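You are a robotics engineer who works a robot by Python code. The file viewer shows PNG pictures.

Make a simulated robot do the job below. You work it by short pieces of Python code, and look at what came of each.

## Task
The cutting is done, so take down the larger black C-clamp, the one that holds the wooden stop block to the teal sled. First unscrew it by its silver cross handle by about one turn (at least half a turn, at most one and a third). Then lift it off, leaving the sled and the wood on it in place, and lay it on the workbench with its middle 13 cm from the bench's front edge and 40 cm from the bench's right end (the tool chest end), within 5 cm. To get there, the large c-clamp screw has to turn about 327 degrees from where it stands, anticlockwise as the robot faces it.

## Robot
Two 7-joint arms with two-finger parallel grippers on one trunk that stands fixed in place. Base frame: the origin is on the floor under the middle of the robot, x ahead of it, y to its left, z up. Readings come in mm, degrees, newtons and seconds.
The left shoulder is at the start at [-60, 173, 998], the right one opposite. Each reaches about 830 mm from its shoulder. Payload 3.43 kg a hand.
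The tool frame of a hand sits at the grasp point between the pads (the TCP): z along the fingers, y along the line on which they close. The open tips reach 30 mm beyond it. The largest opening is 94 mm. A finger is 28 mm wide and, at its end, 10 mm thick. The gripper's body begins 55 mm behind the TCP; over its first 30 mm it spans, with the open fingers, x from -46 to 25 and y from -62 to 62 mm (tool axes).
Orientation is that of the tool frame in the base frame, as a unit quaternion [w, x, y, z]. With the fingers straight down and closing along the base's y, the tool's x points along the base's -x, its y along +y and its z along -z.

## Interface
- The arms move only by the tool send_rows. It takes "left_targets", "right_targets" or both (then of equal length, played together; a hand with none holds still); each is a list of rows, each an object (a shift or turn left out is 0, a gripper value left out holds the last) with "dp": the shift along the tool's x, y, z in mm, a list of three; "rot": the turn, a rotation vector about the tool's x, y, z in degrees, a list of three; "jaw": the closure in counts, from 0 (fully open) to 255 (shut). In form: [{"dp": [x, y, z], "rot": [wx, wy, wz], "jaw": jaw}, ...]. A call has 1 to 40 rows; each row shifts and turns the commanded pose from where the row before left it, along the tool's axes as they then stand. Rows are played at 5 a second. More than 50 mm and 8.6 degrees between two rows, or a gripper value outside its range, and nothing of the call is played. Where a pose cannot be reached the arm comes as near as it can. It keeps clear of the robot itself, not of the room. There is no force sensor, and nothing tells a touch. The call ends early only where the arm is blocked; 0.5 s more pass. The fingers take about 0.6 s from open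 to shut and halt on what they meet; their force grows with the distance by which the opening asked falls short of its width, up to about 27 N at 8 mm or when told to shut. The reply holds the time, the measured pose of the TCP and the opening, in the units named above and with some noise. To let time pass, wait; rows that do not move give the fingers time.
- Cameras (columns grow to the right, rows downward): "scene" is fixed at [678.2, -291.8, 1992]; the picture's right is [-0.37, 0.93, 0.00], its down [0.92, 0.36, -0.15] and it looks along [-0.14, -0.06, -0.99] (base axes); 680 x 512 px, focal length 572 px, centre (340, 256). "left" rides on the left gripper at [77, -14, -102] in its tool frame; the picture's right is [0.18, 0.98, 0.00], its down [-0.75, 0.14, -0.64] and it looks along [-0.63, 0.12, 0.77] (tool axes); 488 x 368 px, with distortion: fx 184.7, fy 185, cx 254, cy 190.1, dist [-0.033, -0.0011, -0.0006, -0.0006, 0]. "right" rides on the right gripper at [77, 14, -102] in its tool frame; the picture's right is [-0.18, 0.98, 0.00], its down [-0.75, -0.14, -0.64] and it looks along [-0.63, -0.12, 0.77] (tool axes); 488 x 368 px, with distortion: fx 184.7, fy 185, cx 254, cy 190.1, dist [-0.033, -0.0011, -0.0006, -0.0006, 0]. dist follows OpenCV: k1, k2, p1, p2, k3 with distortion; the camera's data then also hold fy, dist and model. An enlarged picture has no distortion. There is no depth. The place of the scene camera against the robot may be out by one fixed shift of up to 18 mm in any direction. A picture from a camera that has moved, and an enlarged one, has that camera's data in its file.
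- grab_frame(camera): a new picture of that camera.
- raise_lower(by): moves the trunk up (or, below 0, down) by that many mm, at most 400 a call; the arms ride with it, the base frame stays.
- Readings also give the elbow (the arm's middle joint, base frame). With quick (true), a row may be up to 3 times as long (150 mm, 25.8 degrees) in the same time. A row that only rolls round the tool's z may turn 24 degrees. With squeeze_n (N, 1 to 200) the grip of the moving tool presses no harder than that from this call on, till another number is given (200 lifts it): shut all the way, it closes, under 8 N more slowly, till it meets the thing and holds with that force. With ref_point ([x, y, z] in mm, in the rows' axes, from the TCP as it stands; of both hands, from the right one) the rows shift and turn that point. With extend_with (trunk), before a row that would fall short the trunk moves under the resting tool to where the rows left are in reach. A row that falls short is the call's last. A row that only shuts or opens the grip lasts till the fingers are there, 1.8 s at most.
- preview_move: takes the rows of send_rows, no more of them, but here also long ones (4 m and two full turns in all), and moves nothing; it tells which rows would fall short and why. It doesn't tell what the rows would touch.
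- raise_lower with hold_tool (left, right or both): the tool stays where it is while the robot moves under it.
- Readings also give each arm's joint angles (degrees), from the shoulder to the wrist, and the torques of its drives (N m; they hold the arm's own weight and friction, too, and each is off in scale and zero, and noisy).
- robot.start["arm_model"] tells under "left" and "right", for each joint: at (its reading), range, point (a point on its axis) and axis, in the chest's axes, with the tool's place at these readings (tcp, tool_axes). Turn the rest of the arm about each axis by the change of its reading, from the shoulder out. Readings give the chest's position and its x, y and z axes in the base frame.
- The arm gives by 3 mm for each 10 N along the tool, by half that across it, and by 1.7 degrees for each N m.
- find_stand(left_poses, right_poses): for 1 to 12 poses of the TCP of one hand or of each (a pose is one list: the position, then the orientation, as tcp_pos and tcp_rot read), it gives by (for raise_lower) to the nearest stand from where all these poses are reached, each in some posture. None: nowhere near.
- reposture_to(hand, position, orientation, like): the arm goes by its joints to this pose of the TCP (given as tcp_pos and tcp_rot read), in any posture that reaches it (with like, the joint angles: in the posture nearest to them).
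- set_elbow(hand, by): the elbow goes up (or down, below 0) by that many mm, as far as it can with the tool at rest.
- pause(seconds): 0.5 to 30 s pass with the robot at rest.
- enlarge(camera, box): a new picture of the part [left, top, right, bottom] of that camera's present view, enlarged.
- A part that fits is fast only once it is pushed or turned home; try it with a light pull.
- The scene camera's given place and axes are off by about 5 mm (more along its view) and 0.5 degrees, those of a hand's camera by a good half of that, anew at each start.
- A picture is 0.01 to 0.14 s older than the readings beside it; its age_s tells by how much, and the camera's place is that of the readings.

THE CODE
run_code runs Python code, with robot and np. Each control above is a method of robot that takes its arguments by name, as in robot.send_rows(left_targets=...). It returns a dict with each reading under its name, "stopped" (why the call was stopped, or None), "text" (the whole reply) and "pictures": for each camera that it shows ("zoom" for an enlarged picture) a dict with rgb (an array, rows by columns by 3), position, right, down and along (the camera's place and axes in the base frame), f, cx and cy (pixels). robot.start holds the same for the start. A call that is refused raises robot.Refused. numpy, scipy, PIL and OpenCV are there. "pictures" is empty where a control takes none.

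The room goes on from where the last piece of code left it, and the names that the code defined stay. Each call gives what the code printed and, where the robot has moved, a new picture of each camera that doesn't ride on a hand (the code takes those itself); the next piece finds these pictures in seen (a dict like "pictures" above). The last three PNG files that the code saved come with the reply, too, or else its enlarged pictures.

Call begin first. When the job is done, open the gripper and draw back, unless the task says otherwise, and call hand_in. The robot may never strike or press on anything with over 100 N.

Request:
begin()

```text
The code runs in /workdir/runs/start0.
time_s: 0.0
left_tcp_pos: [296.2, 28.7, 1135.2]
left_tcp_rot: [-0.001, 0.001, 1.0, 0.0]
left_grip_width: 94.0
left_joint angles: [-39.7, 12.7, 2.7, 82.1, -21.1, 92.4, 41.3]
left_joint torques: [-3.18, -5.91, 1.88, -6.74, 0.07, -0.05, 0.07]
left_elbow: [64.8, 213.7, 1296.4]
right_tcp_pos: [254.0, -260.8, 1214.2]
right_tcp_rot: [0.0, 0.0, 1.0, 0.0]
right_grip_width: 94.2
right_joint angles: [19.1, -8.6, 29.1, 76.1, -17.5, 105.4, 2.8]
right_joint torques: [-2.21, -7.96, 2.04, -4.97, 0.03, 0.05, -0.07]
right_elbow: [-26.7, -265.2, 1307.9]
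trunk travel left (down, up): [-275.0, 60.0]
chest position: [-89.2, 1.0, 1002.4]
chest axes: [[0.9891, 0.0, -0.1472], [0.0, 1.0, 0.0], [0.1472, 0.0, 0.9891]]
at 0 s; pictures: scene
```

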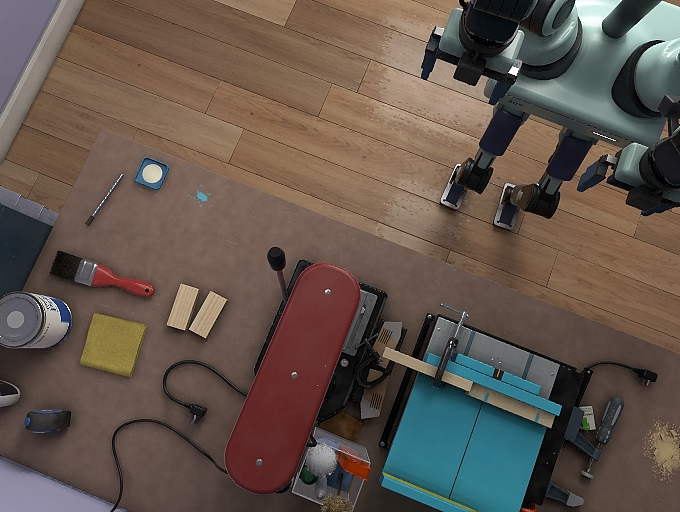

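```python
from PIL import Image
import json
print({k:(v if k not in('pictures','text') else None) for k,v in robot.start.items()})
def save(p,name,scale=1):
    im=Image.fromarray(p['rgb'].astype(np.uint8))
    if scale!=1: im=im.resize((int(im.width*scale),int(im.height*scale)),Image.LANCZOS)
    im.save(name)
z=robot.enlarge(camera='scene',box=[380,280,520,400])
print(z['text'])
p=z['pictures']['zoom']; print({k:v for k,v in p.items() if k!='rgb'}, p['rgb'].shape)
save(p,'z.png')
for c in ['left','right']:
    r=robot.grab_frame(camera=c); p=r['pictures'][c]; save(p,c+'.png',2)
    print({k:v for k,v in p.items() if k!='rgb'})
```

```text
{'stopped': None, 'text': None, 'time_s': 0.0, 'left_tcp_pos': [296.2, 28.7, 1135.2], 'left_tcp_rot': [-0.001, 0.001, 1.0, 0.0], 'left_grip_width': 94.0, 'left_joint angles': [-39.7, 12.7, 2.7, 82.1, -21.1, 92.4, 41.3], 'left_joint torques': [-3.18, -5.91, 1.88, -6.74, 0.07, -0.05, 0.07], 'left_elbow': [64.8, 213.7, 1296.4], 'right_tcp_pos': [254.0, -260.8, 1214.2], 'right_tcp_rot': [0.0, 0.0, 1.0, 0.0], 'right_grip_width': 94.2, 'right_joint angles': [19.1, -8.6, 29.1, 76.1, -17.5, 105.4, 2.8], 'right_joint torques': [-2.21, -7.96, 2.04, -4.97, 0.03, 0.05, -0.07], 'right_elbow': [-26.7, -265.2, 1307.9], 'trunk travel left (down, up)': [-275.0, 60.0], 'chest position': [-89.2, 1.0, 1002.4], 'chest axes': [[0.9891, 0.0, -0.1472], [0.0, 1.0, 0.0], [0.1472, 0.0, 0.9891]], 'pictures': None, 'arm_model': {'left': {'at': [-39.7, 12.69, 2.69, 82.12, -21.08, 92.41, 41.31], 'range': [[-129.0, 129.0], [-84.0, 118.0], [-147.0, 147.0], [2.0, 147.0], [-164.0, 164.0], [-115.0, 115.0], [-172.0, 172.0]], 'point': [[30.0, 119.2, -148.5], [30.0, 173.4, 0.0], [46.3, 193.1, 93.3], [110.0, 214.2, 311.7], [182.6, 161.9, 360.0], [331.5, 28.4, 390.7], [341.8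, 28.4, 321.5]], 'axis': [[0.0, 0.3429, 0.9394], [0.6388, 0.7227, -0.2638], [-0.1689, -0.2028, -0.9646], [0.6733, 0.6909, -0.2632], [-0.7362, 0.6595, -0.1519], [0.6529, 0.7512, 0.0972], [-0.1471, -0.0001, 0.9891]], 'slides': [False, False, False, False, False, False, False], 'tcp': [361.7, 28.4, 187.9], 'tool_axes': [[-0.9891, 0.0, -0.1471], [0.0, 1.0, 0.0002], [0.1471, 0.0001, -0.9891]]}, 'right': {'at': [19.08, -8.6, 29.09, 76.11, -17.54, 105.43, 2.83], 'range': [[-129.0, 129.0], [-84.0, 118.0], [-147.0, 147.0], [2.0, 147.0], [-164.0, 164.0], [-115.0, 115.0], [-172.0, 172.0]], 'point': [[30.0, -119.2, -148.5], [30.0, -173.4, 0.0], [16.3, -201.8, 91.5], [19.1, -263.6, 311.4], [92.8, -270.2, 381.0], [277.6, -260.6, 462.9], [287.9, -260.6, 393.7]], 'axis': [[0.0, 0.3429, -0.9394], [0.327, 0.8877, 0.3241], [-0.1413, -0.2931, 0.9456], [-0.1687, 0.9483, 0.2688], [0.913, 0.0476, 0.4051], [-0.0489, 0.9988, -0.007], [0.1475, 0.0003, -0.9891]], 'slides': [False, False, False, False, False, False, False], 'tcp': [307.8, -260.6, 260.2], 'tool_axes': [[-0.9891, 0.0, -0.1475], [0.0, 1.0, 0.0003], [0.1475, 0.0003, -0.9891]]}}}
4.27 times; it has an f, cx and cy of its own
{'position': array([ 678.2, -291.8, 1992. ]), 'right': array([-0.3694,  0.9293,  0.    ]), 'down': array([ 0.9183,  0.365 , -0.1535]), 'along': array([-0.1427, -0.0567, -0.9881]), 'f': 2440.0, 'cx': -129.3, 'cy': -102.4, 'age_s': 0.069} (512, 680, 3)
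{'position': array([ 217.1,   14.3, 1237.5]), 'right': array([-0.1836,  0.983 , -0.0013]), 'down': array([0.7537, 0.1416, 0.6418]), 'along': array([ 0.631 ,  0.1169, -0.7669]), 'f': 184.7, 'cx': 254.0, 'cy': 190.1, 'fy': 185.0, 'dist': array([-0.033 , -0.0011, -0.0006, -0.0006,  0.    ]), 'model': 'radial', 'age_s': 0.031}
{'position': array([ 176.7, -245.3, 1315.5]), 'right': array([0.184 , 0.9829, 0.0018]), 'down': array([ 0.7537, -0.1423,  0.6417]), 'along': array([ 0.631 , -0.1168, -0.767 ]), 'f': 184.7, 'cx': 254.0, 'cy': 190.1, 'fy': 185.0, 'dist': array([-0.033 , -0.0011, -0.0006, -0.0006,  0.    ]), 'model': 'radial', 'age_s': 0.042}
at 0 s; pictures: z.png, left.png, right.png
```

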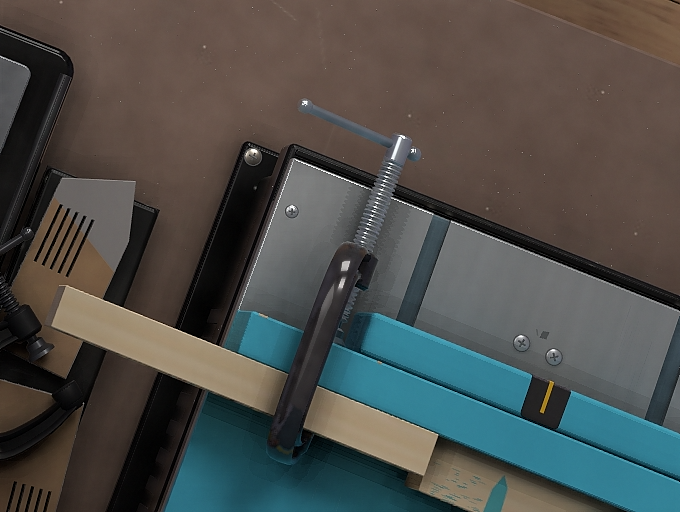

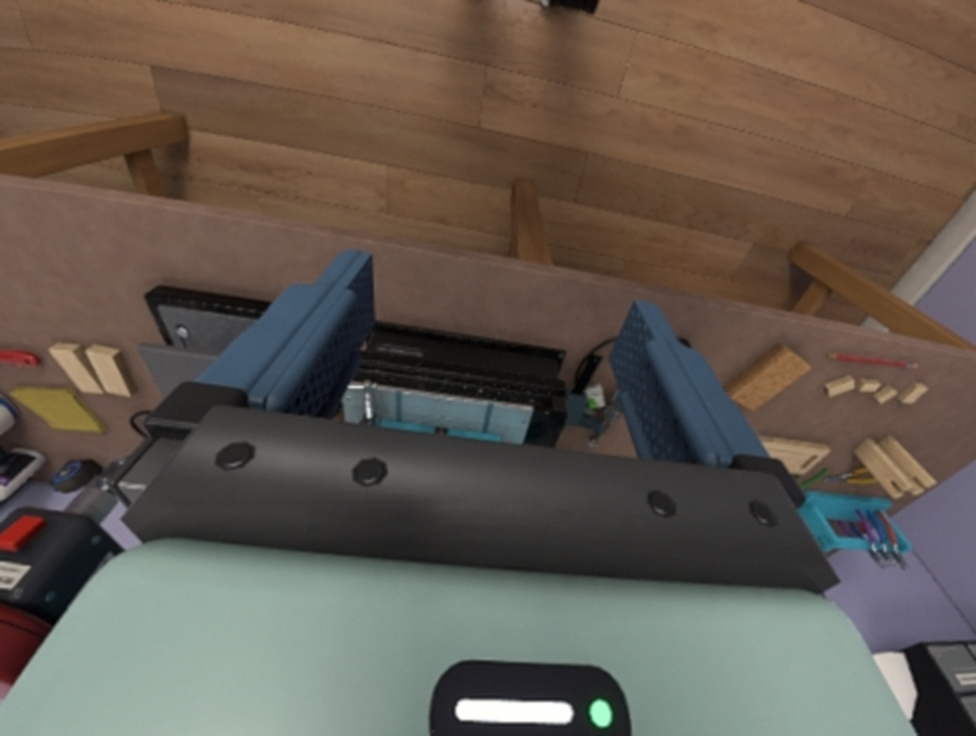

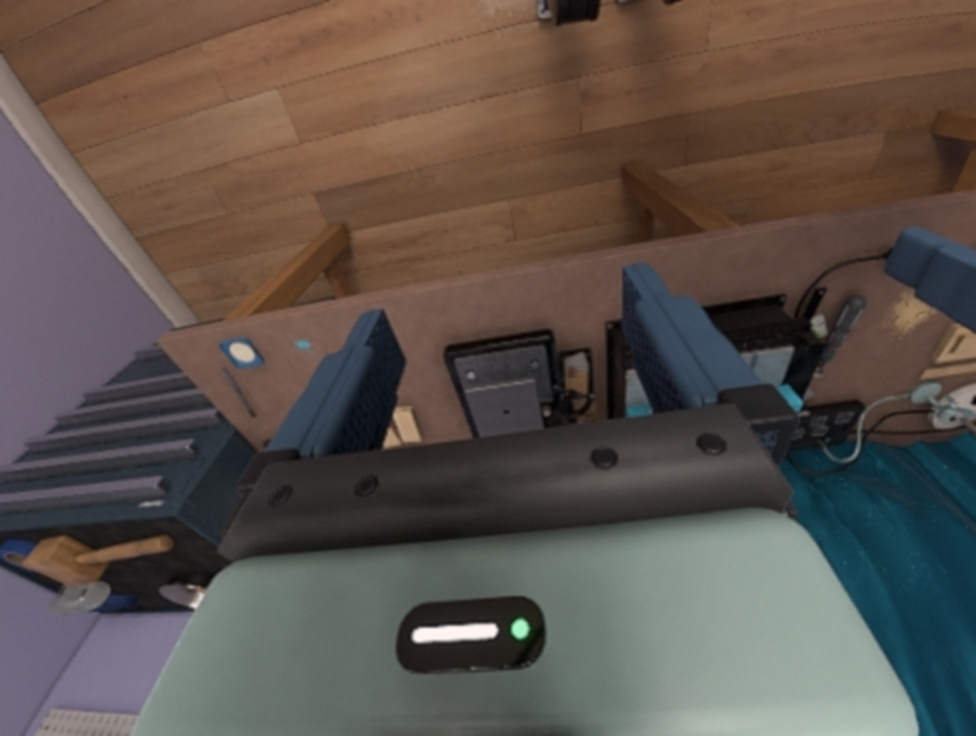

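```python
import cv2
from scipy.spatial.transform import Rotation as R
def ray(p,u,v):
    if 'dist' in p and p.get('dist') is not None:
        K=np.array([[p['f'],0,p['cx']],[0,p.get('fy',p['f']),p['cy']],[0,0,1]])
        x,y=cv2.undistortPointsIter(np.array([[[u,v]]],float),K,np.array(p['dist'],float),None,None,(3,100,1e-9))[0,0]
    else:
        x=(u-p['cx'])/p['f'];y=(v-p['cy'])/p['f']
    d=np.array(p['right'])*x+np.array(p['down'])*y+np.array(p['along'])
    return np.array(p['position'],float),d/np.linalg.norm(d)
def proj(p,X):
    d=np.array(X,float)-p['position']
    x=d@p['right'];y=d@p['down'];z=d@p['along']
    x/=z;y/=z
    if 'dist' in p and p.get('dist') is not None:
        k1,k2,p1,p2,k3=p['dist'];r2=x*x+y*y
        s=1+k1*r2+k2*r2*r2+k3*r2**3
        x,y=x*s+2*p1*x*y+p2*(r2+2*x*x),y*s+p1*(r2+2*y*y)+2*p2*x*y
    return np.array([p['f']*x+p['cx'],p.get('fy',p['f'])*y+p['cy']])
def tri(*rs):
    A=np.zeros((3,3));b=np.zeros(3)
    for o,d in rs:
        M=np.eye(3)-np.outer(d,d);A+=M;b+=M@o
    X=np.linalg.solve(A,b)
    return X.round(1),[round(float(np.linalg.norm(np.cross(X-o,d))),1) for o,d in rs]
def onz(p,u,v,z):
    o,d=ray(p,u,v);return (o+d*(z-o[2])/d[2]).round(1)
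S0=robot.grab_frame(camera='scene')['pictures']['scene']
L0=robot.grab_frame(camera='left')['pictures']['left']
R0=robot.grab_frame(camera='right')['pictures']['right']
Z0=z['pictures']['zoom']
print('corner',tri(ray(S0,103,130),ray(R0,79.5,170.5)))
print('tape',tri(ray(S0,152,174),ray(R0,121,176.5)))
print('paint',tri(ray(S0,202,197),ray(R0,151.5,172)))
print('boss',tri(ray(Z0,400,145),ray(L0,183.5,195)))
a=robot.enlarge(camera='scene',box=[0,100,340,356])['pictures']['zoom'];save(a,'a.png',1.5)
b=robot.enlarge(camera='left',box=[150,150,290,240])['pictures']['zoom'];save(b,'b.png',2)
c=robot.enlarge(camera='scene',box=[340,256,680,512])['pictures']['zoom'];save(c,'c.png',1.5)
```

```text
corner (array([ 428.6, -974.1,  741.2]), [2.7, 2.7])
tape (array([ 482.6, -824.1,  746.4]), [2.5, 2.5])
paint (array([ 489. , -699.2,  741.6]), [2.6, 2.6])
boss (array([537. , -97. , 906.5]), [2.1, 2.1])
at 0 s; pictures: a.png, b.png, c.png
```

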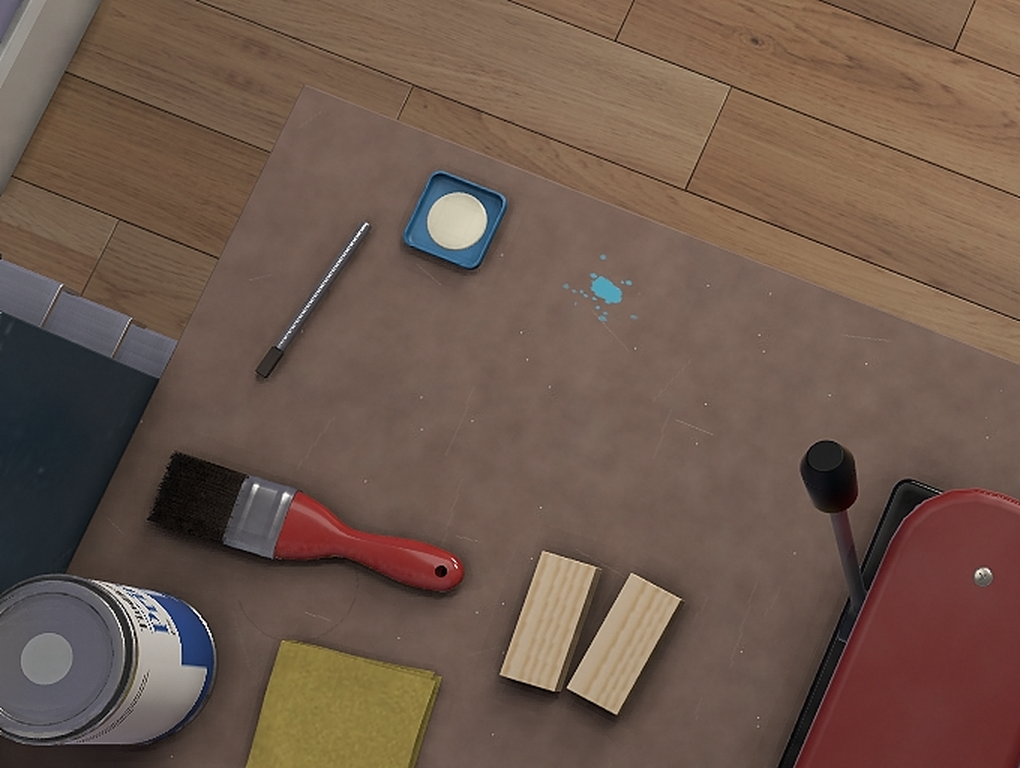

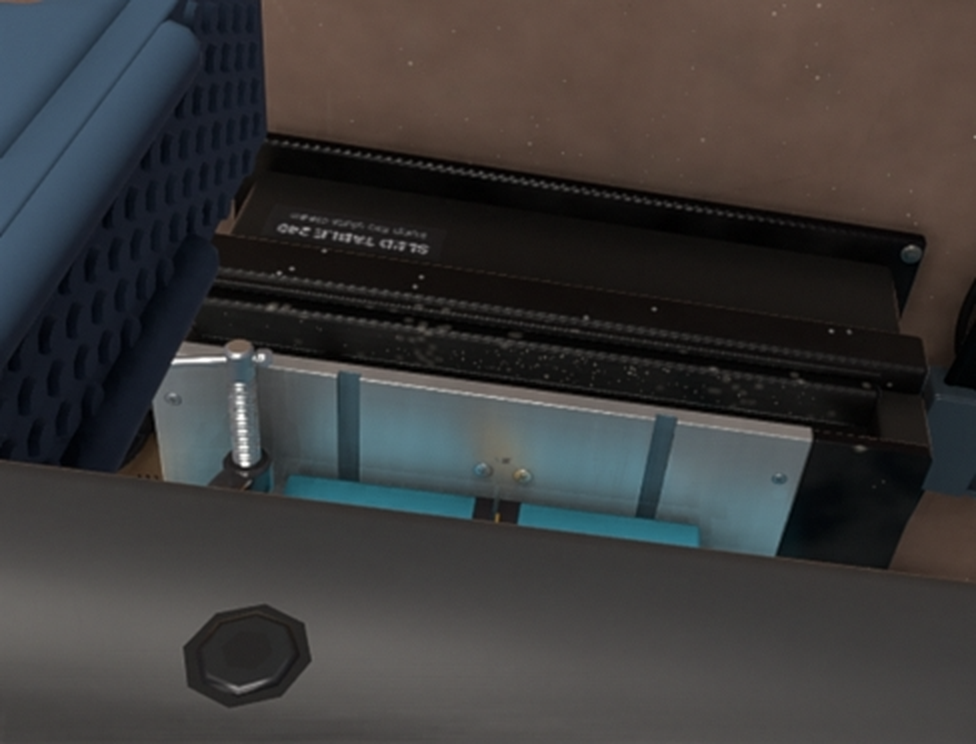

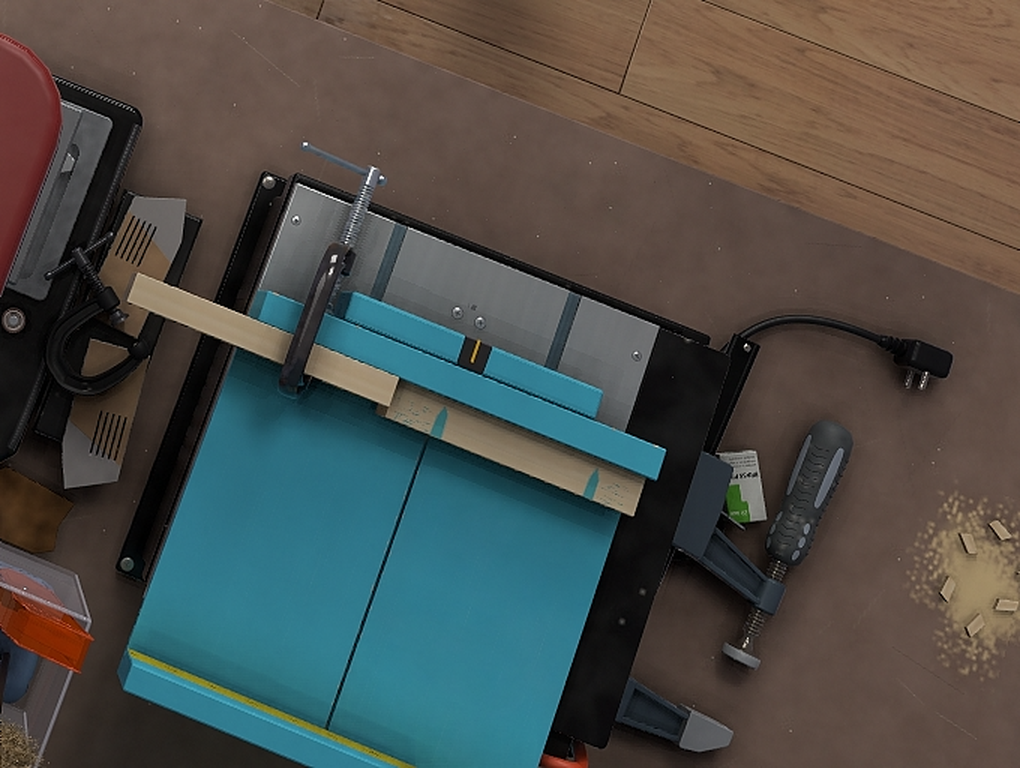

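```python
st=dict(robot.start)
def q2R(q): return R.from_quat([q[1],q[2],q[3],q[0]]).as_matrix()
def R2q(M):
    q=R.from_matrix(M).as_quat();return [float(q[3]),float(q[0]),float(q[1]),float(q[2])]
def upd(r):
    global st
    for k,v in r.items():
        if k not in('pictures','text'): st[k]=v
    return r
def pose(h): return np.array(st[h+'_tcp_pos'],float),q2R(st[h+'_tcp_rot'])
def show(h=None):
    for hh in ([h] if h else ['left','right']):
        p,M=pose(hh)
        print(hh,'p',p,'x',M[:,0].round(3),'y',M[:,1].round(3),'z',M[:,2].round(3),'w',st[hh+'_grip_width'])
        print('   q',st[hh+'_joint angles'],'tq',st[hh+'_joint torques'],'elb',st[hh+'_elbow'])
    print('   chest',st['chest position'],'stopped',st.get('stopped'),'t',st['time_s'])
def rows_between(p0,M0,p1,M1,step=25,astep=6,n=None):
    rv=R.from_matrix(M0.T@M1).as_rotvec()
    if n is None: n=max(1,int(np.ceil(np.linalg.norm(p1-p0)/step)),int(np.ceil(np.degrees(np.linalg.norm(rv))/astep)))
    rows=[];M=M0.copy();dR=R.from_rotvec(rv/n).as_matrix()
    for i in range(n):
        rows.append({'dp':[float(x) for x in M.T@((p1-p0)/n)],'rot':[float(x) for x in np.degrees(rv/n)]})
        M=M@dR
    return rows
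def rows_to(h,p1,M1=None,**k):
    p0,M0=pose(h)
    return rows_between(p0,M0,np.array(p1,float),M0 if M1 is None else M1,**k)
def send(h,rows,**k):
    r=None
    for i in range(0,len(rows),40):
        r=upd(robot.send_rows(**{h+'_targets':rows[i:i+40]},**k))
        if r['stopped']: print('STOPPED',r['stopped']);break
    return r
def goto(h,p1,M1=None,step=25,astep=6,**k):
    return send(h,rows_to(h,p1,M1,step=step,astep=astep),**k)
def prev(h,rows):
    r=robot.preview_move(**{h+'_targets':rows});print(r['text']);return r
def Rax(a,deg): return R.from_rotvec(np.array(a,float)/np.linalg.norm(a)*np.radians(deg)).as_matrix()
DOWN=np.array([[-1,0,0],[0,1,0],[0,0,-1.]])
def grab(c,name=None,s=2):
    p=robot.grab_frame(camera=c)['pictures'][c]
    if name: save(p,name,s)
    return p
def zoom(c,box,name=None,s=1):
    p=robot.enlarge(camera=c,box=[int(x) for x in box])['pictures']['zoom']
    if name: save(p,name,s)
    return p
Mt=Rax([0,1,0],-35)@DOWN
print(Mt)
prev('left',rows_to('left',[400,0,1080],Mt))
prev('right',rows_to('right',[300,-300,1150],Mt))
```

```text
[[-0.81915204  0.          0.57357644]
 [ 0.          1.          0.        ]
 [-0.57357644  0.         -0.81915204]]
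every row is in reach
every row is in reach
at 0 s; pictures: scene
```

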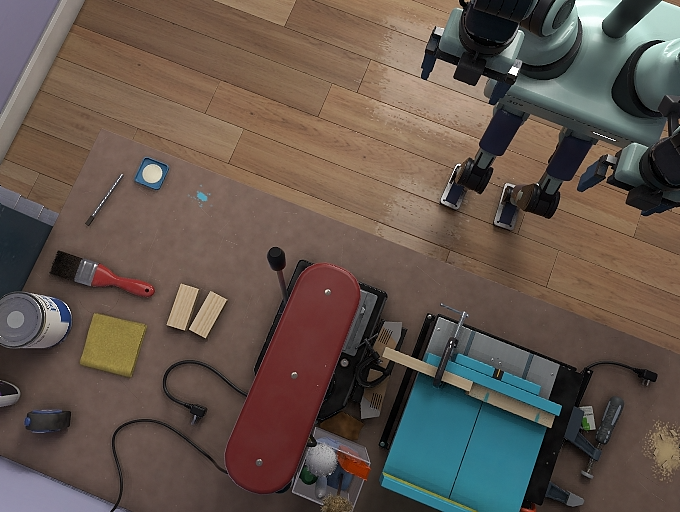

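```python
goto('left',[400,0,1080],Mt)
goto('right',[300,-300,1150],Rax([0,1,0],-55)@DOWN)
show()
def savef(p,name,s=2):
    im=Image.fromarray(p['rgb'].astype(np.uint8));im=im.resize((int(im.width*s),int(im.height*s)),Image.LANCZOS);im.save(name)
L1=grab('left','left.png');R1=grab('right','right.png')
```

```text
left p [4.0070e+02 8.0000e-01 1.0789e+03] x [-0.817 -0.002 -0.576] y [-0.002  1.    -0.001] z [ 0.576  0.001 -0.817] w 94.0
   q [-42.3, 14.2, -1.2, 99.0, -52.7, 53.4, 61.2] tq [-3.4, -6.2, 1.97, -7.43, -0.65, -0.52, 0.08] elb [70.8, 204.8, 1294.2]
right p [ 299.4 -299.2 1150.6] x [-0.573 -0.004 -0.819] y [ 0.     1.    -0.004] z [ 0.819 -0.003 -0.573] w 94.2
   q [7.7, -33.3, 0.6, 124.1, -5.4, 24.2, -16.1] tq [-0.87, -3.7, 2.24, -6.21, 0.11, -1.03, -0.09] elb [-162.7, -251.4, 1293.1]
   chest [-89.2, 1.0, 1002.4] stopped None t 4.4
at 4 s; pictures: scene, left.png, right.png
```

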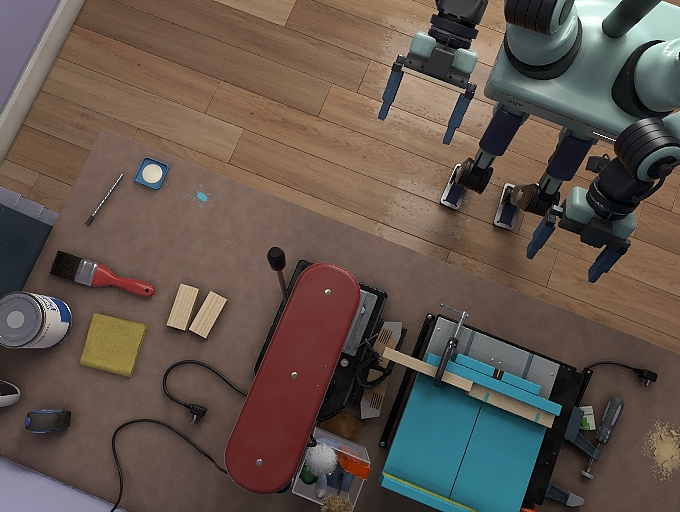

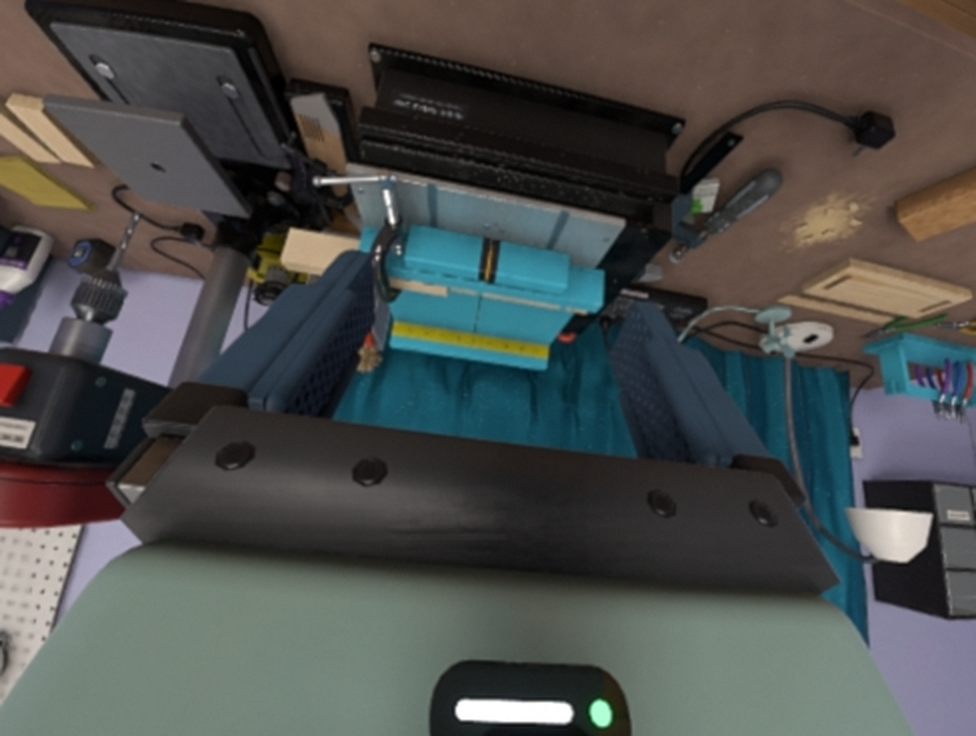

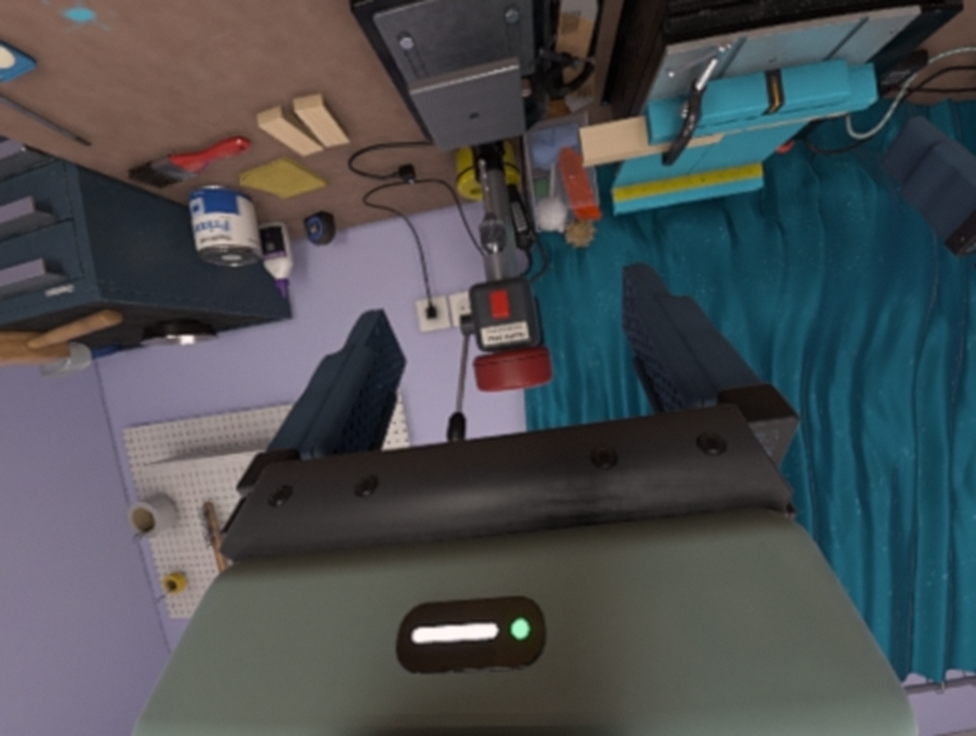

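```python
np.set_printoptions(suppress=True,linewidth=160)
print('knob',tri(ray(S0,276,256),ray(R1,228.5,216)))
print('red front top',tri(ray(S0,335,266),ray(R1,257,194)))
ZL1=zoom('left',[135,70,235,170],'a.png',2)
ZR1=zoom('right',[280,10,380,100],'b.png',2)
ZS1=zoom('scene',[400,295,513,395],'c.png',1.5)
print(ZL1['rgb'].shape,ZR1['rgb'].shape,ZS1['rgb'].shape)
```

```text
knob (array([ 601.8, -410.9, 1232.8]), [4.6, 4.6])
red front top (array([ 578.6, -333.3, 1186.3]), [6.0, 6.0])
(372, 488, 3) (372, 488, 3) (512, 680, 3)
at 4 s; pictures: a.png, b.png, c.png
```

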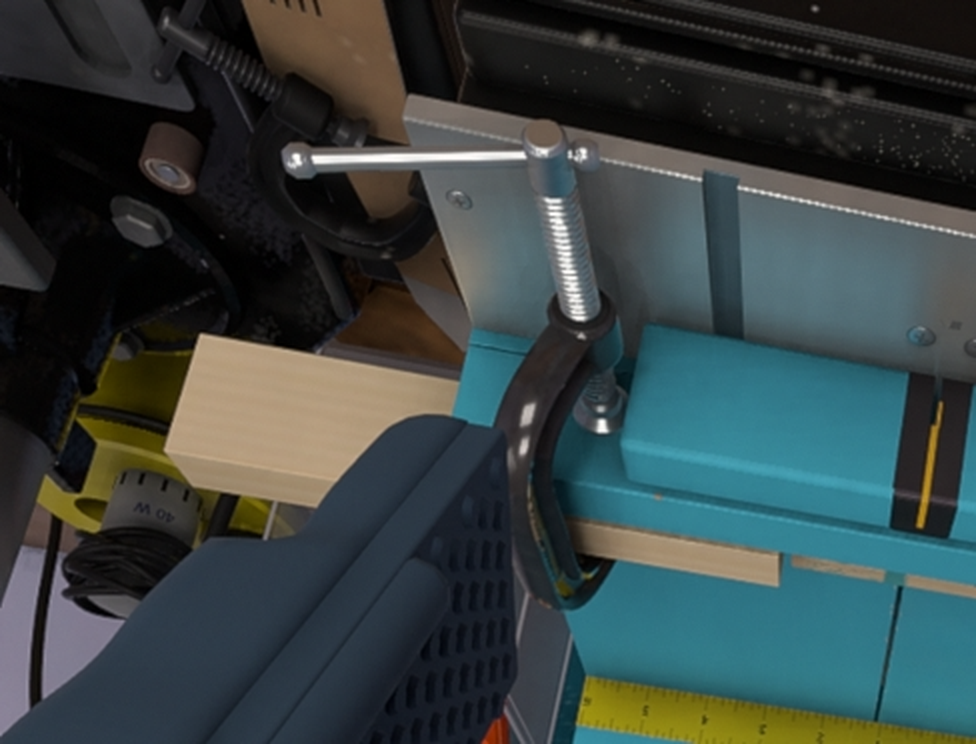

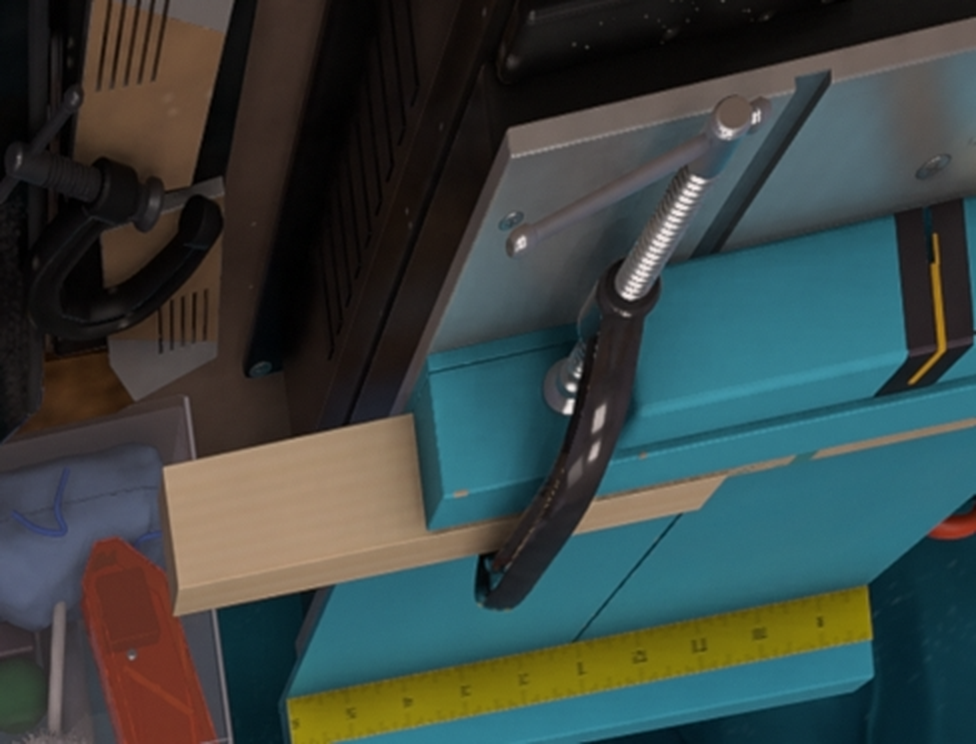

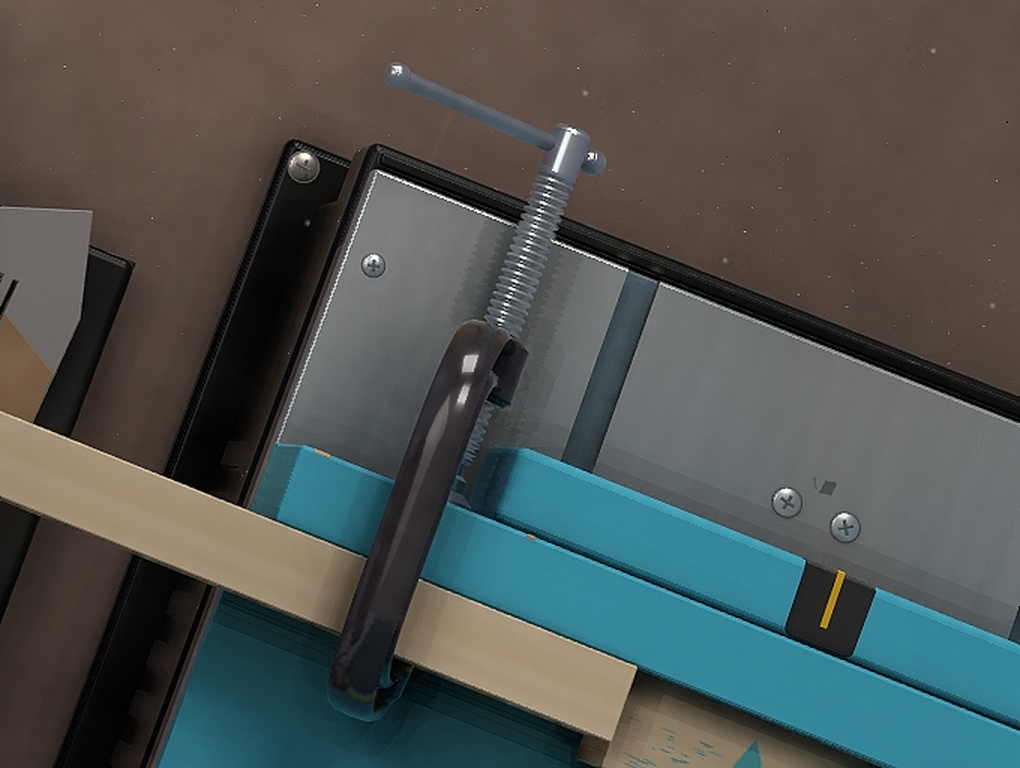

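```python
def rz(p,u,v,s): return ray(p,(u+0.5)/s-0.5,(v+0.5)/s-0.5)
F={'longball':((298,160),(521,242),(397,76)),
'shortball':((583,156),(758,110),(594,162)),
'bossend':((544,135),(733,114),(572,130)),
'nutfront':((580,311),(629,290),None),
'tablecorner':((404,117),(509,155),(375,170)),
'tablescrew':((458,200),(511,220),(373,265)),
'screw2':((920,335),(933,167),(787,502)),
'chip2':((657,496),(642,456),(531,537)),
'blockcorner_far':((779,585),(700,510),(611,742)),
'blocktop_near_end':((166,452),(176,590),None),
'blockbot_near_end':((198,335),(164,467),None),
}
for k,(a,b,c) in F.items():
    print(k,'LR',tri(rz(ZL1,*a,2),rz(ZR1,*b,2)), 'all',tri(rz(ZL1,*a,2),rz(ZR1,*b,2),rz(ZS1,*c,1.5)) if c else None)
```

```text
longball LR (array([ 523.4, -142.7,  922.9]), [1.6, 1.6]) all (array([ 534.7, -142.4,  916. ]), [5.9, 4.0, 4.0])
shortball LR (array([524.9, -89.4, 906.3]), [1.2, 1.2]) all (array([535.2, -87.6, 899.4]), [5.1, 3.5, 3.3])
bossend LR (array([520.5, -96.6, 907.9]), [2.0, 2.0]) all (array([530.2, -95.3, 901.5]), [5.1, 3.7, 3.1])
nutfront LR (array([574.9, -96.9, 908.2]), [1.6, 1.6]) all None
tablecorner LR (array([ 544.4, -134.8,  889.5]), [1.8, 1.8]) all (array([ 555.2, -134.4,  882.3]), [5.4, 3.8, 3.3])
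tablescrew LR (array([ 565.8, -127.5,  890.7]), [1.5, 1.5]) all (array([ 577.7, -127. ,  883.2]), [5.4, 3.9, 3.3])
screw2 LR (array([587.4, -13.7, 887.1]), [1.9, 1.9]) all (array([596.2, -10.8, 881.7]), [3.8, 2.8, 1.7])
chip2 LR (array([618.2, -78.2, 929.5]), [0.9, 0.9]) all (array([629.1, -76.3, 924.4]), [4.1, 2.8, 2.3])
blockcorner_far LR (array([657.3, -44.7, 930.3]), [0.9, 0.9]) all (array([667.7, -42.4, 925.8]), [3.4, 2.6, 1.7])
blocktop_near_end LR (array([ 633.5, -211.3,  933.2]), [0.5, 0.5]) all None
blockbot_near_end LR (array([ 630.5, -210.7,  897.9]), [0.7, 0.7]) all None
at 4 s; pictures: none, as the robot has not moved
```

```python
def P(p,M): return [float(x) for x in p]+R2q(M)
def frame(zv,xv):
    zv=np.array(zv,float);zv/=np.linalg.norm(zv);xv=np.array(xv,float);xv=xv-zv*(xv@zv);xv/=np.linalg.norm(xv)
    return np.column_stack([xv,np.cross(zv,xv),zv])
for tilt in [0,15,30,45]:
    for flip in [0,180]:
        M=Rax([0,1,0],-tilt)@DOWN@Rax([0,0,1],flip)
        r=robot.find_stand(left_poses=[P([620,-97,975],M)])
        print('L',tilt,flip,r['text'])
for tilt in [0,15,30,45]:
    M=Rax([0,0,1],-33)@Rax([0,1,0],-tilt)@DOWN
    r=robot.find_stand(right_poses=[P([558-30*np.sin(np.radians(tilt)),-574,775],M)])
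    print('R',tilt,r['text'])
```

```text
L 0 0 by: None
L 0 180 by: None
L 15 0 by: None
L 15 180 by: None
L 30 0 by: None
L 30 180 by: None
L 45 0 by: None
L 45 180 by: None
R 0 by: None
R 15 by: None
R 30 by: None
R 45 by: 0.0
at 4 s; pictures: scene
```

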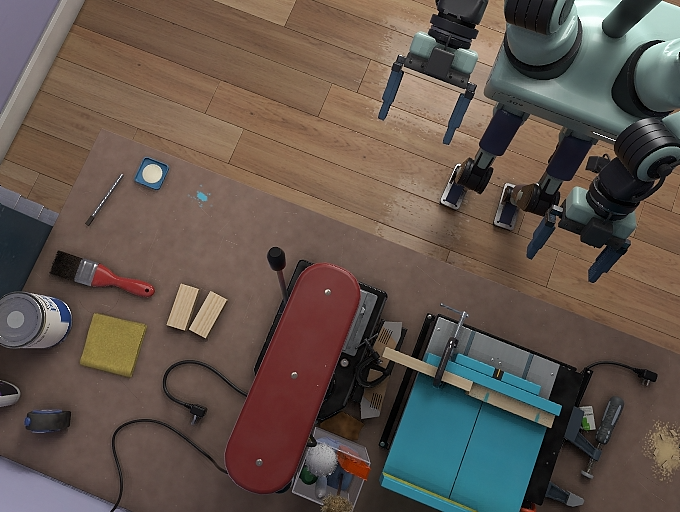

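```python
AM=robot.start['arm_model']
def chest(): return np.array(st['chest position'],float),np.array(st['chest axes'],float).T
def fk(h,q,ch=None,full=False):
    m=AM[h];Rm=np.eye(3);t=np.zeros(3);pts=[];axs=[]
    for i in range(7):
        a=np.array(m['axis'][i]);a=a/np.linalg.norm(a);pt=np.array(m['point'][i])
        pts.append(Rm@pt+t);axs.append(Rm@a)
        Ri=R.from_rotvec(a*np.radians(q[i]-m['at'][i])).as_matrix()
        t=Rm@(pt-Ri@pt)+t;Rm=Rm@Ri
    p=Rm@np.array(m['tcp'])+t;M=Rm@np.array(m['tool_axes']).T
    cp,cM=ch if ch is not None else chest()
    if full: return cM@p+cp,cM@M,np.array([cM@x+cp for x in pts]),np.array([cM@x for x in axs])
    return cM@p+cp,cM@M
for h in ['left','right']:
    p,M,pts,axs=fk(h,st[h+'_joint angles'],full=True);print(p,pose(h)[0],M.round(2),pts.round(0))
CH={0:chest()}
r=upd(robot.raise_lower(by=60,hold_tool='both'));print(r['text']);CH[60]=chest()
r=upd(robot.raise_lower(by=-120,hold_tool='both'));print(r['text']);CH[-60]=chest()
```

```text
[ 400.44095529    1.29329215 1079.69561446] [ 400.7    0.8 1078.9] [[-0.82 -0.    0.58]
 [-0.    1.    0.  ]
 [-0.58 -0.   -0.82]] [[ -81.  120.  851.]
 [ -60.  174.  998.]
 [ -28.  192. 1088.]
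 [  70.  207. 1294.]
 [ 148.  143. 1300.]
 [ 282.    1. 1247.]
 [ 322.    1. 1190.]]
[ 299.70907486 -298.46478495 1149.95570929] [ 299.4 -299.2 1150.6] [[-0.57 -0.    0.82]
 [-0.    1.   -0.  ]
 [-0.82 -0.   -0.57]] [[ -81. -118.  851.]
 [ -60. -172.  998.]
 [-100. -193. 1083.]
 [-163. -253. 1295.]
 [ -65. -275. 1309.]
 [ 132. -298. 1268.]
 [ 189. -298. 1228.]]
time_s: 6.2
left_tcp_pos: [399.9, -0.4, 1078.2]
left_tcp_rot: [0.302, -0.002, 0.953, 0.0]
left_grip_width: 94.0
left_joint angles: [-41.9, 15.7, -3.3, 114.2, -59.4, 43.7, 74.5]
left_joint torques: [-2.59, -5.92, 1.71, -7.53, -0.48, -0.25, 0.03]
left_elbow: [92.7, 200.2, 1361.3]
right_tcp_pos: [299.1, -298.8, 1150.5]
right_tcp_rot: [0.461, -0.001, 0.888, -0.002]
right_grip_width: 94.2
right_joint angles: [6.9, -34.6, -5.6, 138.1, -6.5, 15.2, -19.8]
right_joint torques: [-0.15, -1.34, 2.62, -5.86, 0.1, -0.96, -0.04]
right_elbow: [-153.3, -255.8, 1342.0]
trunk travel left (down, up): [-335.0, 0.0]
chest position: [-52.1, 0.2, 1060.2]
chest axes: [[0.9973, 0.0, -0.0738], [0.0, 1.0, 0.0], [0.0738, 0.0, 0.9973]]
time_s: 8.6
left_tcp_pos: [399.9, -0.2, 1079.5]
left_tcp_rot: [0.302, -0.001, 0.953, 0.0]
left_grip_width: 94.0
left_joint angles: [-44.2, 14.4, 0.1, 85.8, -48.8, 63.2, 52.6]
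left_joint torques: [-3.56, -6.63, 1.88, -7.04, -0.7, -0.77, 0.15]
left_elbow: [62.3, 200.4, 1229.5]
right_tcp_pos: [299.0, -298.9, 1150.4]
right_tcp_rot: [0.462, -0.001, 0.887, 0.0]
right_grip_width: 94.2
right_joint angles: [9.5, -32.3, 5.3, 111.2, -4.4, 34.4, -14.2]
right_joint torques: [-0.79, -4.3, 2.3, -6.23, 0.16, -1.03, -0.11]
right_elbow: [-161.9, -248.8, 1237.6]
trunk travel left (down, up): [-215.0, 120.0]
chest position: [-103.5, -0.6, 943.9]
chest axes: [[0.9841, 0.0, -0.1777], [0.0, 1.0, 0.0], [0.1777, 0.0, 0.9841]]
at 9 s; pictures: scene
```

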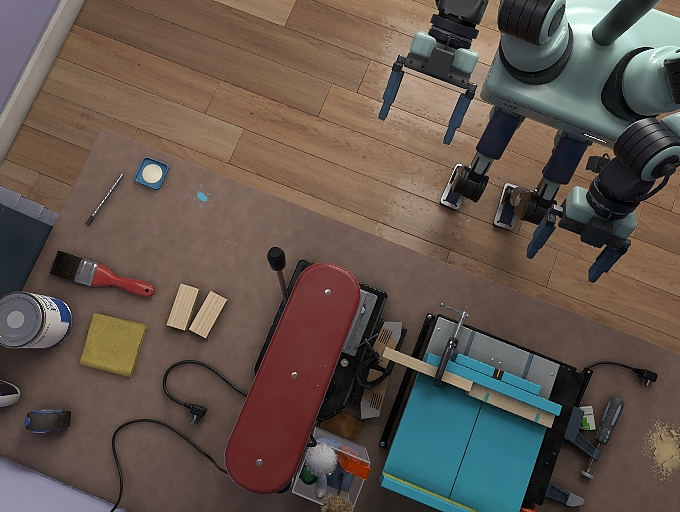

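```python
from scipy.optimize import least_squares
def ik(h,p,M,ch=None,q0=None,w=0.002,margin=2):
    rg=np.array(AM[h]['range'],float);lo=rg[:,0]+margin;hi=rg[:,1]-margin
    q0=np.clip(np.array(st[h+'_joint angles'] if q0 is None else q0,float),lo+.1,hi-.1)
    def f(q):
        pp,MM=fk(h,q,ch)
        return np.concatenate([pp-p,3*np.degrees(R.from_matrix(MM@M.T).as_rotvec()),w*(q-q0)])
    s=least_squares(f,q0,bounds=(lo,hi),max_nfev=60)
    e=f(s.x);return s.x.round(1),round(float(np.linalg.norm(e[:6])),1)
import time
t=time.time()
for h in ['left','right']:
  for tilt in [15,30,45,60,75]:
    M=Rax([0,1,0],-tilt)@DOWN
    print(h,tilt,[ik(h,np.array([615,-97,970.]),M,CH[c]) for c in (60,0)])
print(time.time()-t)
for q4 in [2,10,20,30,45]:
    q=list(st['left_joint angles']);q[3]=q4;p,M,pts,axs=fk('left',q,full=True);print(q4,np.linalg.norm(pts[5]-pts[1]))
for tilt in [45,55,65,75]:
    M=Rax([0,1,0],-tilt)@DOWN
    print(tilt,robot.find_stand(left_poses=[P([610,-97,970],M)])['text'],robot.find_stand(right_poses=[P([610,-97,970],M)])['text'])
```

```text
left 15 [(array([-29. ,  79.5,  -8.8,  13.1, -18. ,  74.7,  26.7]), 18.7), (array([-31. ,  71.7,  -8.7,  13.1, -20.3,  71.3,  25.3]), 48.4)]
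left 30 [(array([-28.3,  67.8,   3.6,  40.9, -43.7,  55.4,  43.3]), 0.0), (array([-31.5,  73. ,  -0.7,  13.1, -35.6,  65.8,  29.6]), 17.4)]
left 45 [(array([-35. ,  60.4,  -9.1,  63.6, -60.8,  34. ,  69.5]), 0.0), (array([-35.7,  62.4,  -9.9,  40.4, -44.8,  44.9,  47.5]), 0.0)]
left 60 [(array([ -38.4,   59.7,  -13.1,   75.6, -102.8,   31.4,  113.7]), 0.0), (array([-39.7,  57.2, -14.9,  60.7, -80.5,  30.7,  86.4]), 0.0)]
left 75 [(array([ -42.3,   63.7,  -19.6,   81.3, -129.8,   41.8,  145.4]), 0.0), (array([ -34.8,   57.1,   -5.8,   69.9, -124.4,   41.2,  122. ]), 0.0)]
right 15 [(array([ -7.7,  57.3,  11.9,  45.5, -36.4,  66.1,  21.1]), 0.0), (array([-13.1,  64.4,  18.3,  13.1, -42.1,  81.1,  11.2]), 15.9)]
right 30 [(array([ -7.4,  46.6,   9. ,  70.5, -48.8,  41. ,  37.2]), 0.0), (array([-18.4,  48.5,  -7.1,  47.5, -25.4,  51.9,  18.2]), 0.0)]
right 45 [(array([-18.3,  42.1,  -9.5,  86.3, -74.6,  18. ,  71. ]), 0.0), (array([-23.5,  40.4, -14.5,  70.5, -40.6,  25.1,  36.7]), 0.0)]
right 60 [(array([-24. ,  43.1, -18.4,  96.5,  33.1, -23.1, -33.2]), 0.0), (array([-33.3,  40.3, -29.8,  84.1,  58.9, -10.5, -56. ]), 0.0)]
right 75 [(array([ -6.9,  45.3,   3. , 101.6,  17.4, -48.4, -32. ]), 0.0), (array([ -7.3,  39. ,   7.5,  91.7,  25.9, -38.2, -44.3]), 0.0)]
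3.2647781372070312
2 621.1891616175495
10 623.8697761671933
20 622.9528583925863
30 617.3023012115208
45 600.0552506928555
45 by: 100.0 by: 100.0
55 by: 100.0 by: 100.0
65 by: 100.0 by: 100.0
75 by: 100.0 by: 0.0
at 9 s; pictures: scene
```

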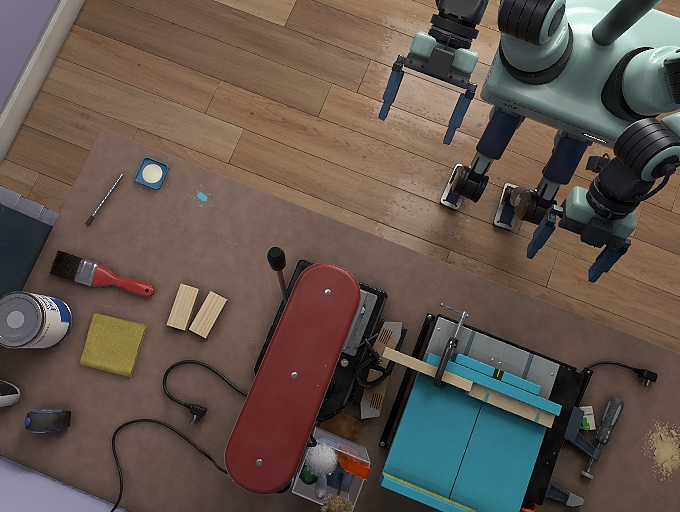

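```python
r=upd(robot.raise_lower(by=120,hold_tool='both'));show()
def campose(h,p,M):
    o=np.array([77,-14 if h=='left' else 14,-102.]);a=np.array([-0.63,0.12 if h=='left' else -0.12,0.77])
    return p+M@o,M@a
Mv=Rax([0,0,1],-75)@Rax([0,1,0],-45)@DOWN
pv=np.array([585,20,1005.])
print(Mv.round(2),campose('left',pv,Mv),ik('left',pv,Mv))
prev('left',rows_to('left',pv,Mv))
```

```text
left p [ 398.9   -0.5 1077.7] x [-0.817 -0.002 -0.576] y [-0.002  1.    -0.001] z [ 0.576  0.001 -0.817] w 94.0
   q [-42.1, 15.9, -3.5, 115.0, -59.6, 43.3, 75.2] tq [-2.73, -5.84, 1.84, -7.01, -0.43, -0.16, -0.01] elb [91.6, 198.2, 1363.8]
right p [ 301.6 -299.9 1148.8] x [-0.573 -0.002 -0.819] y [-0.002  1.    -0.001] z [ 0.819  0.001 -0.573] w 94.2
   q [6.8, -34.8, -6.2, 139.0, -6.1, 14.6, -20.4] tq [-0.01, -1.22, 3.07, -6.38, 0.14, -0.82, 0.0] elb [-154.8, -255.8, 1343.2]
   chest [-49.5, 0.4, 1062.7] stopped None t 11.2
[[-0.18  0.97  0.18]
 [ 0.68  0.26 -0.68]
 [-0.71  0.   -0.71]] (array([ 538.71776479,  138.63580701, 1022.67766953]), array([ 0.37212888, -0.9251595 , -0.09899495])) (array([ -18. ,   52.2,  -25.8,   59.2, -130.6,  -63.3,   85. ]), 0.0)
every row is in reach
at 11 s; pictures: scene
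```

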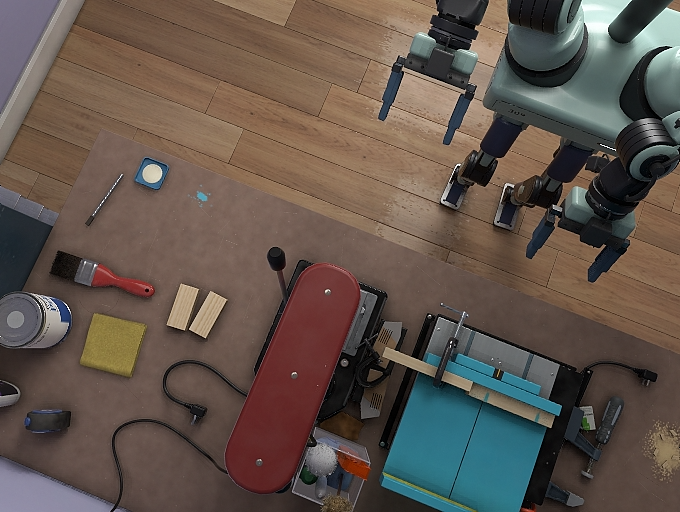

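```python
goto('left',[560,30,1005],Mv);show('left')
L2=grab('left','left.png')
c=proj(L2,[595,-97,915]);print(c)
ZL2=zoom('left',[c[0]-80,c[1]-60,c[0]+80,c[1]+60],'a.png',2)
```

```text
left p [ 559.9   30.8 1007.3] x [-0.182  0.685 -0.705] y [ 0.967  0.256 -0.001] z [ 0.18  -0.682 -0.709] w 94.0
   q [20.6, 53.8, 50.5, 68.9, -21.9, 52.4, -59.9] tq [-4.87, -12.47, 4.83, -4.01, 0.73, -0.79, 0.17] elb [259.5, 299.0, 1181.2]
   chest [-49.7, 0.4, 1062.7] stopped None t 14.4
[251.02340558 132.63380562]
at 14 s; pictures: scene, left.png, a.png
```

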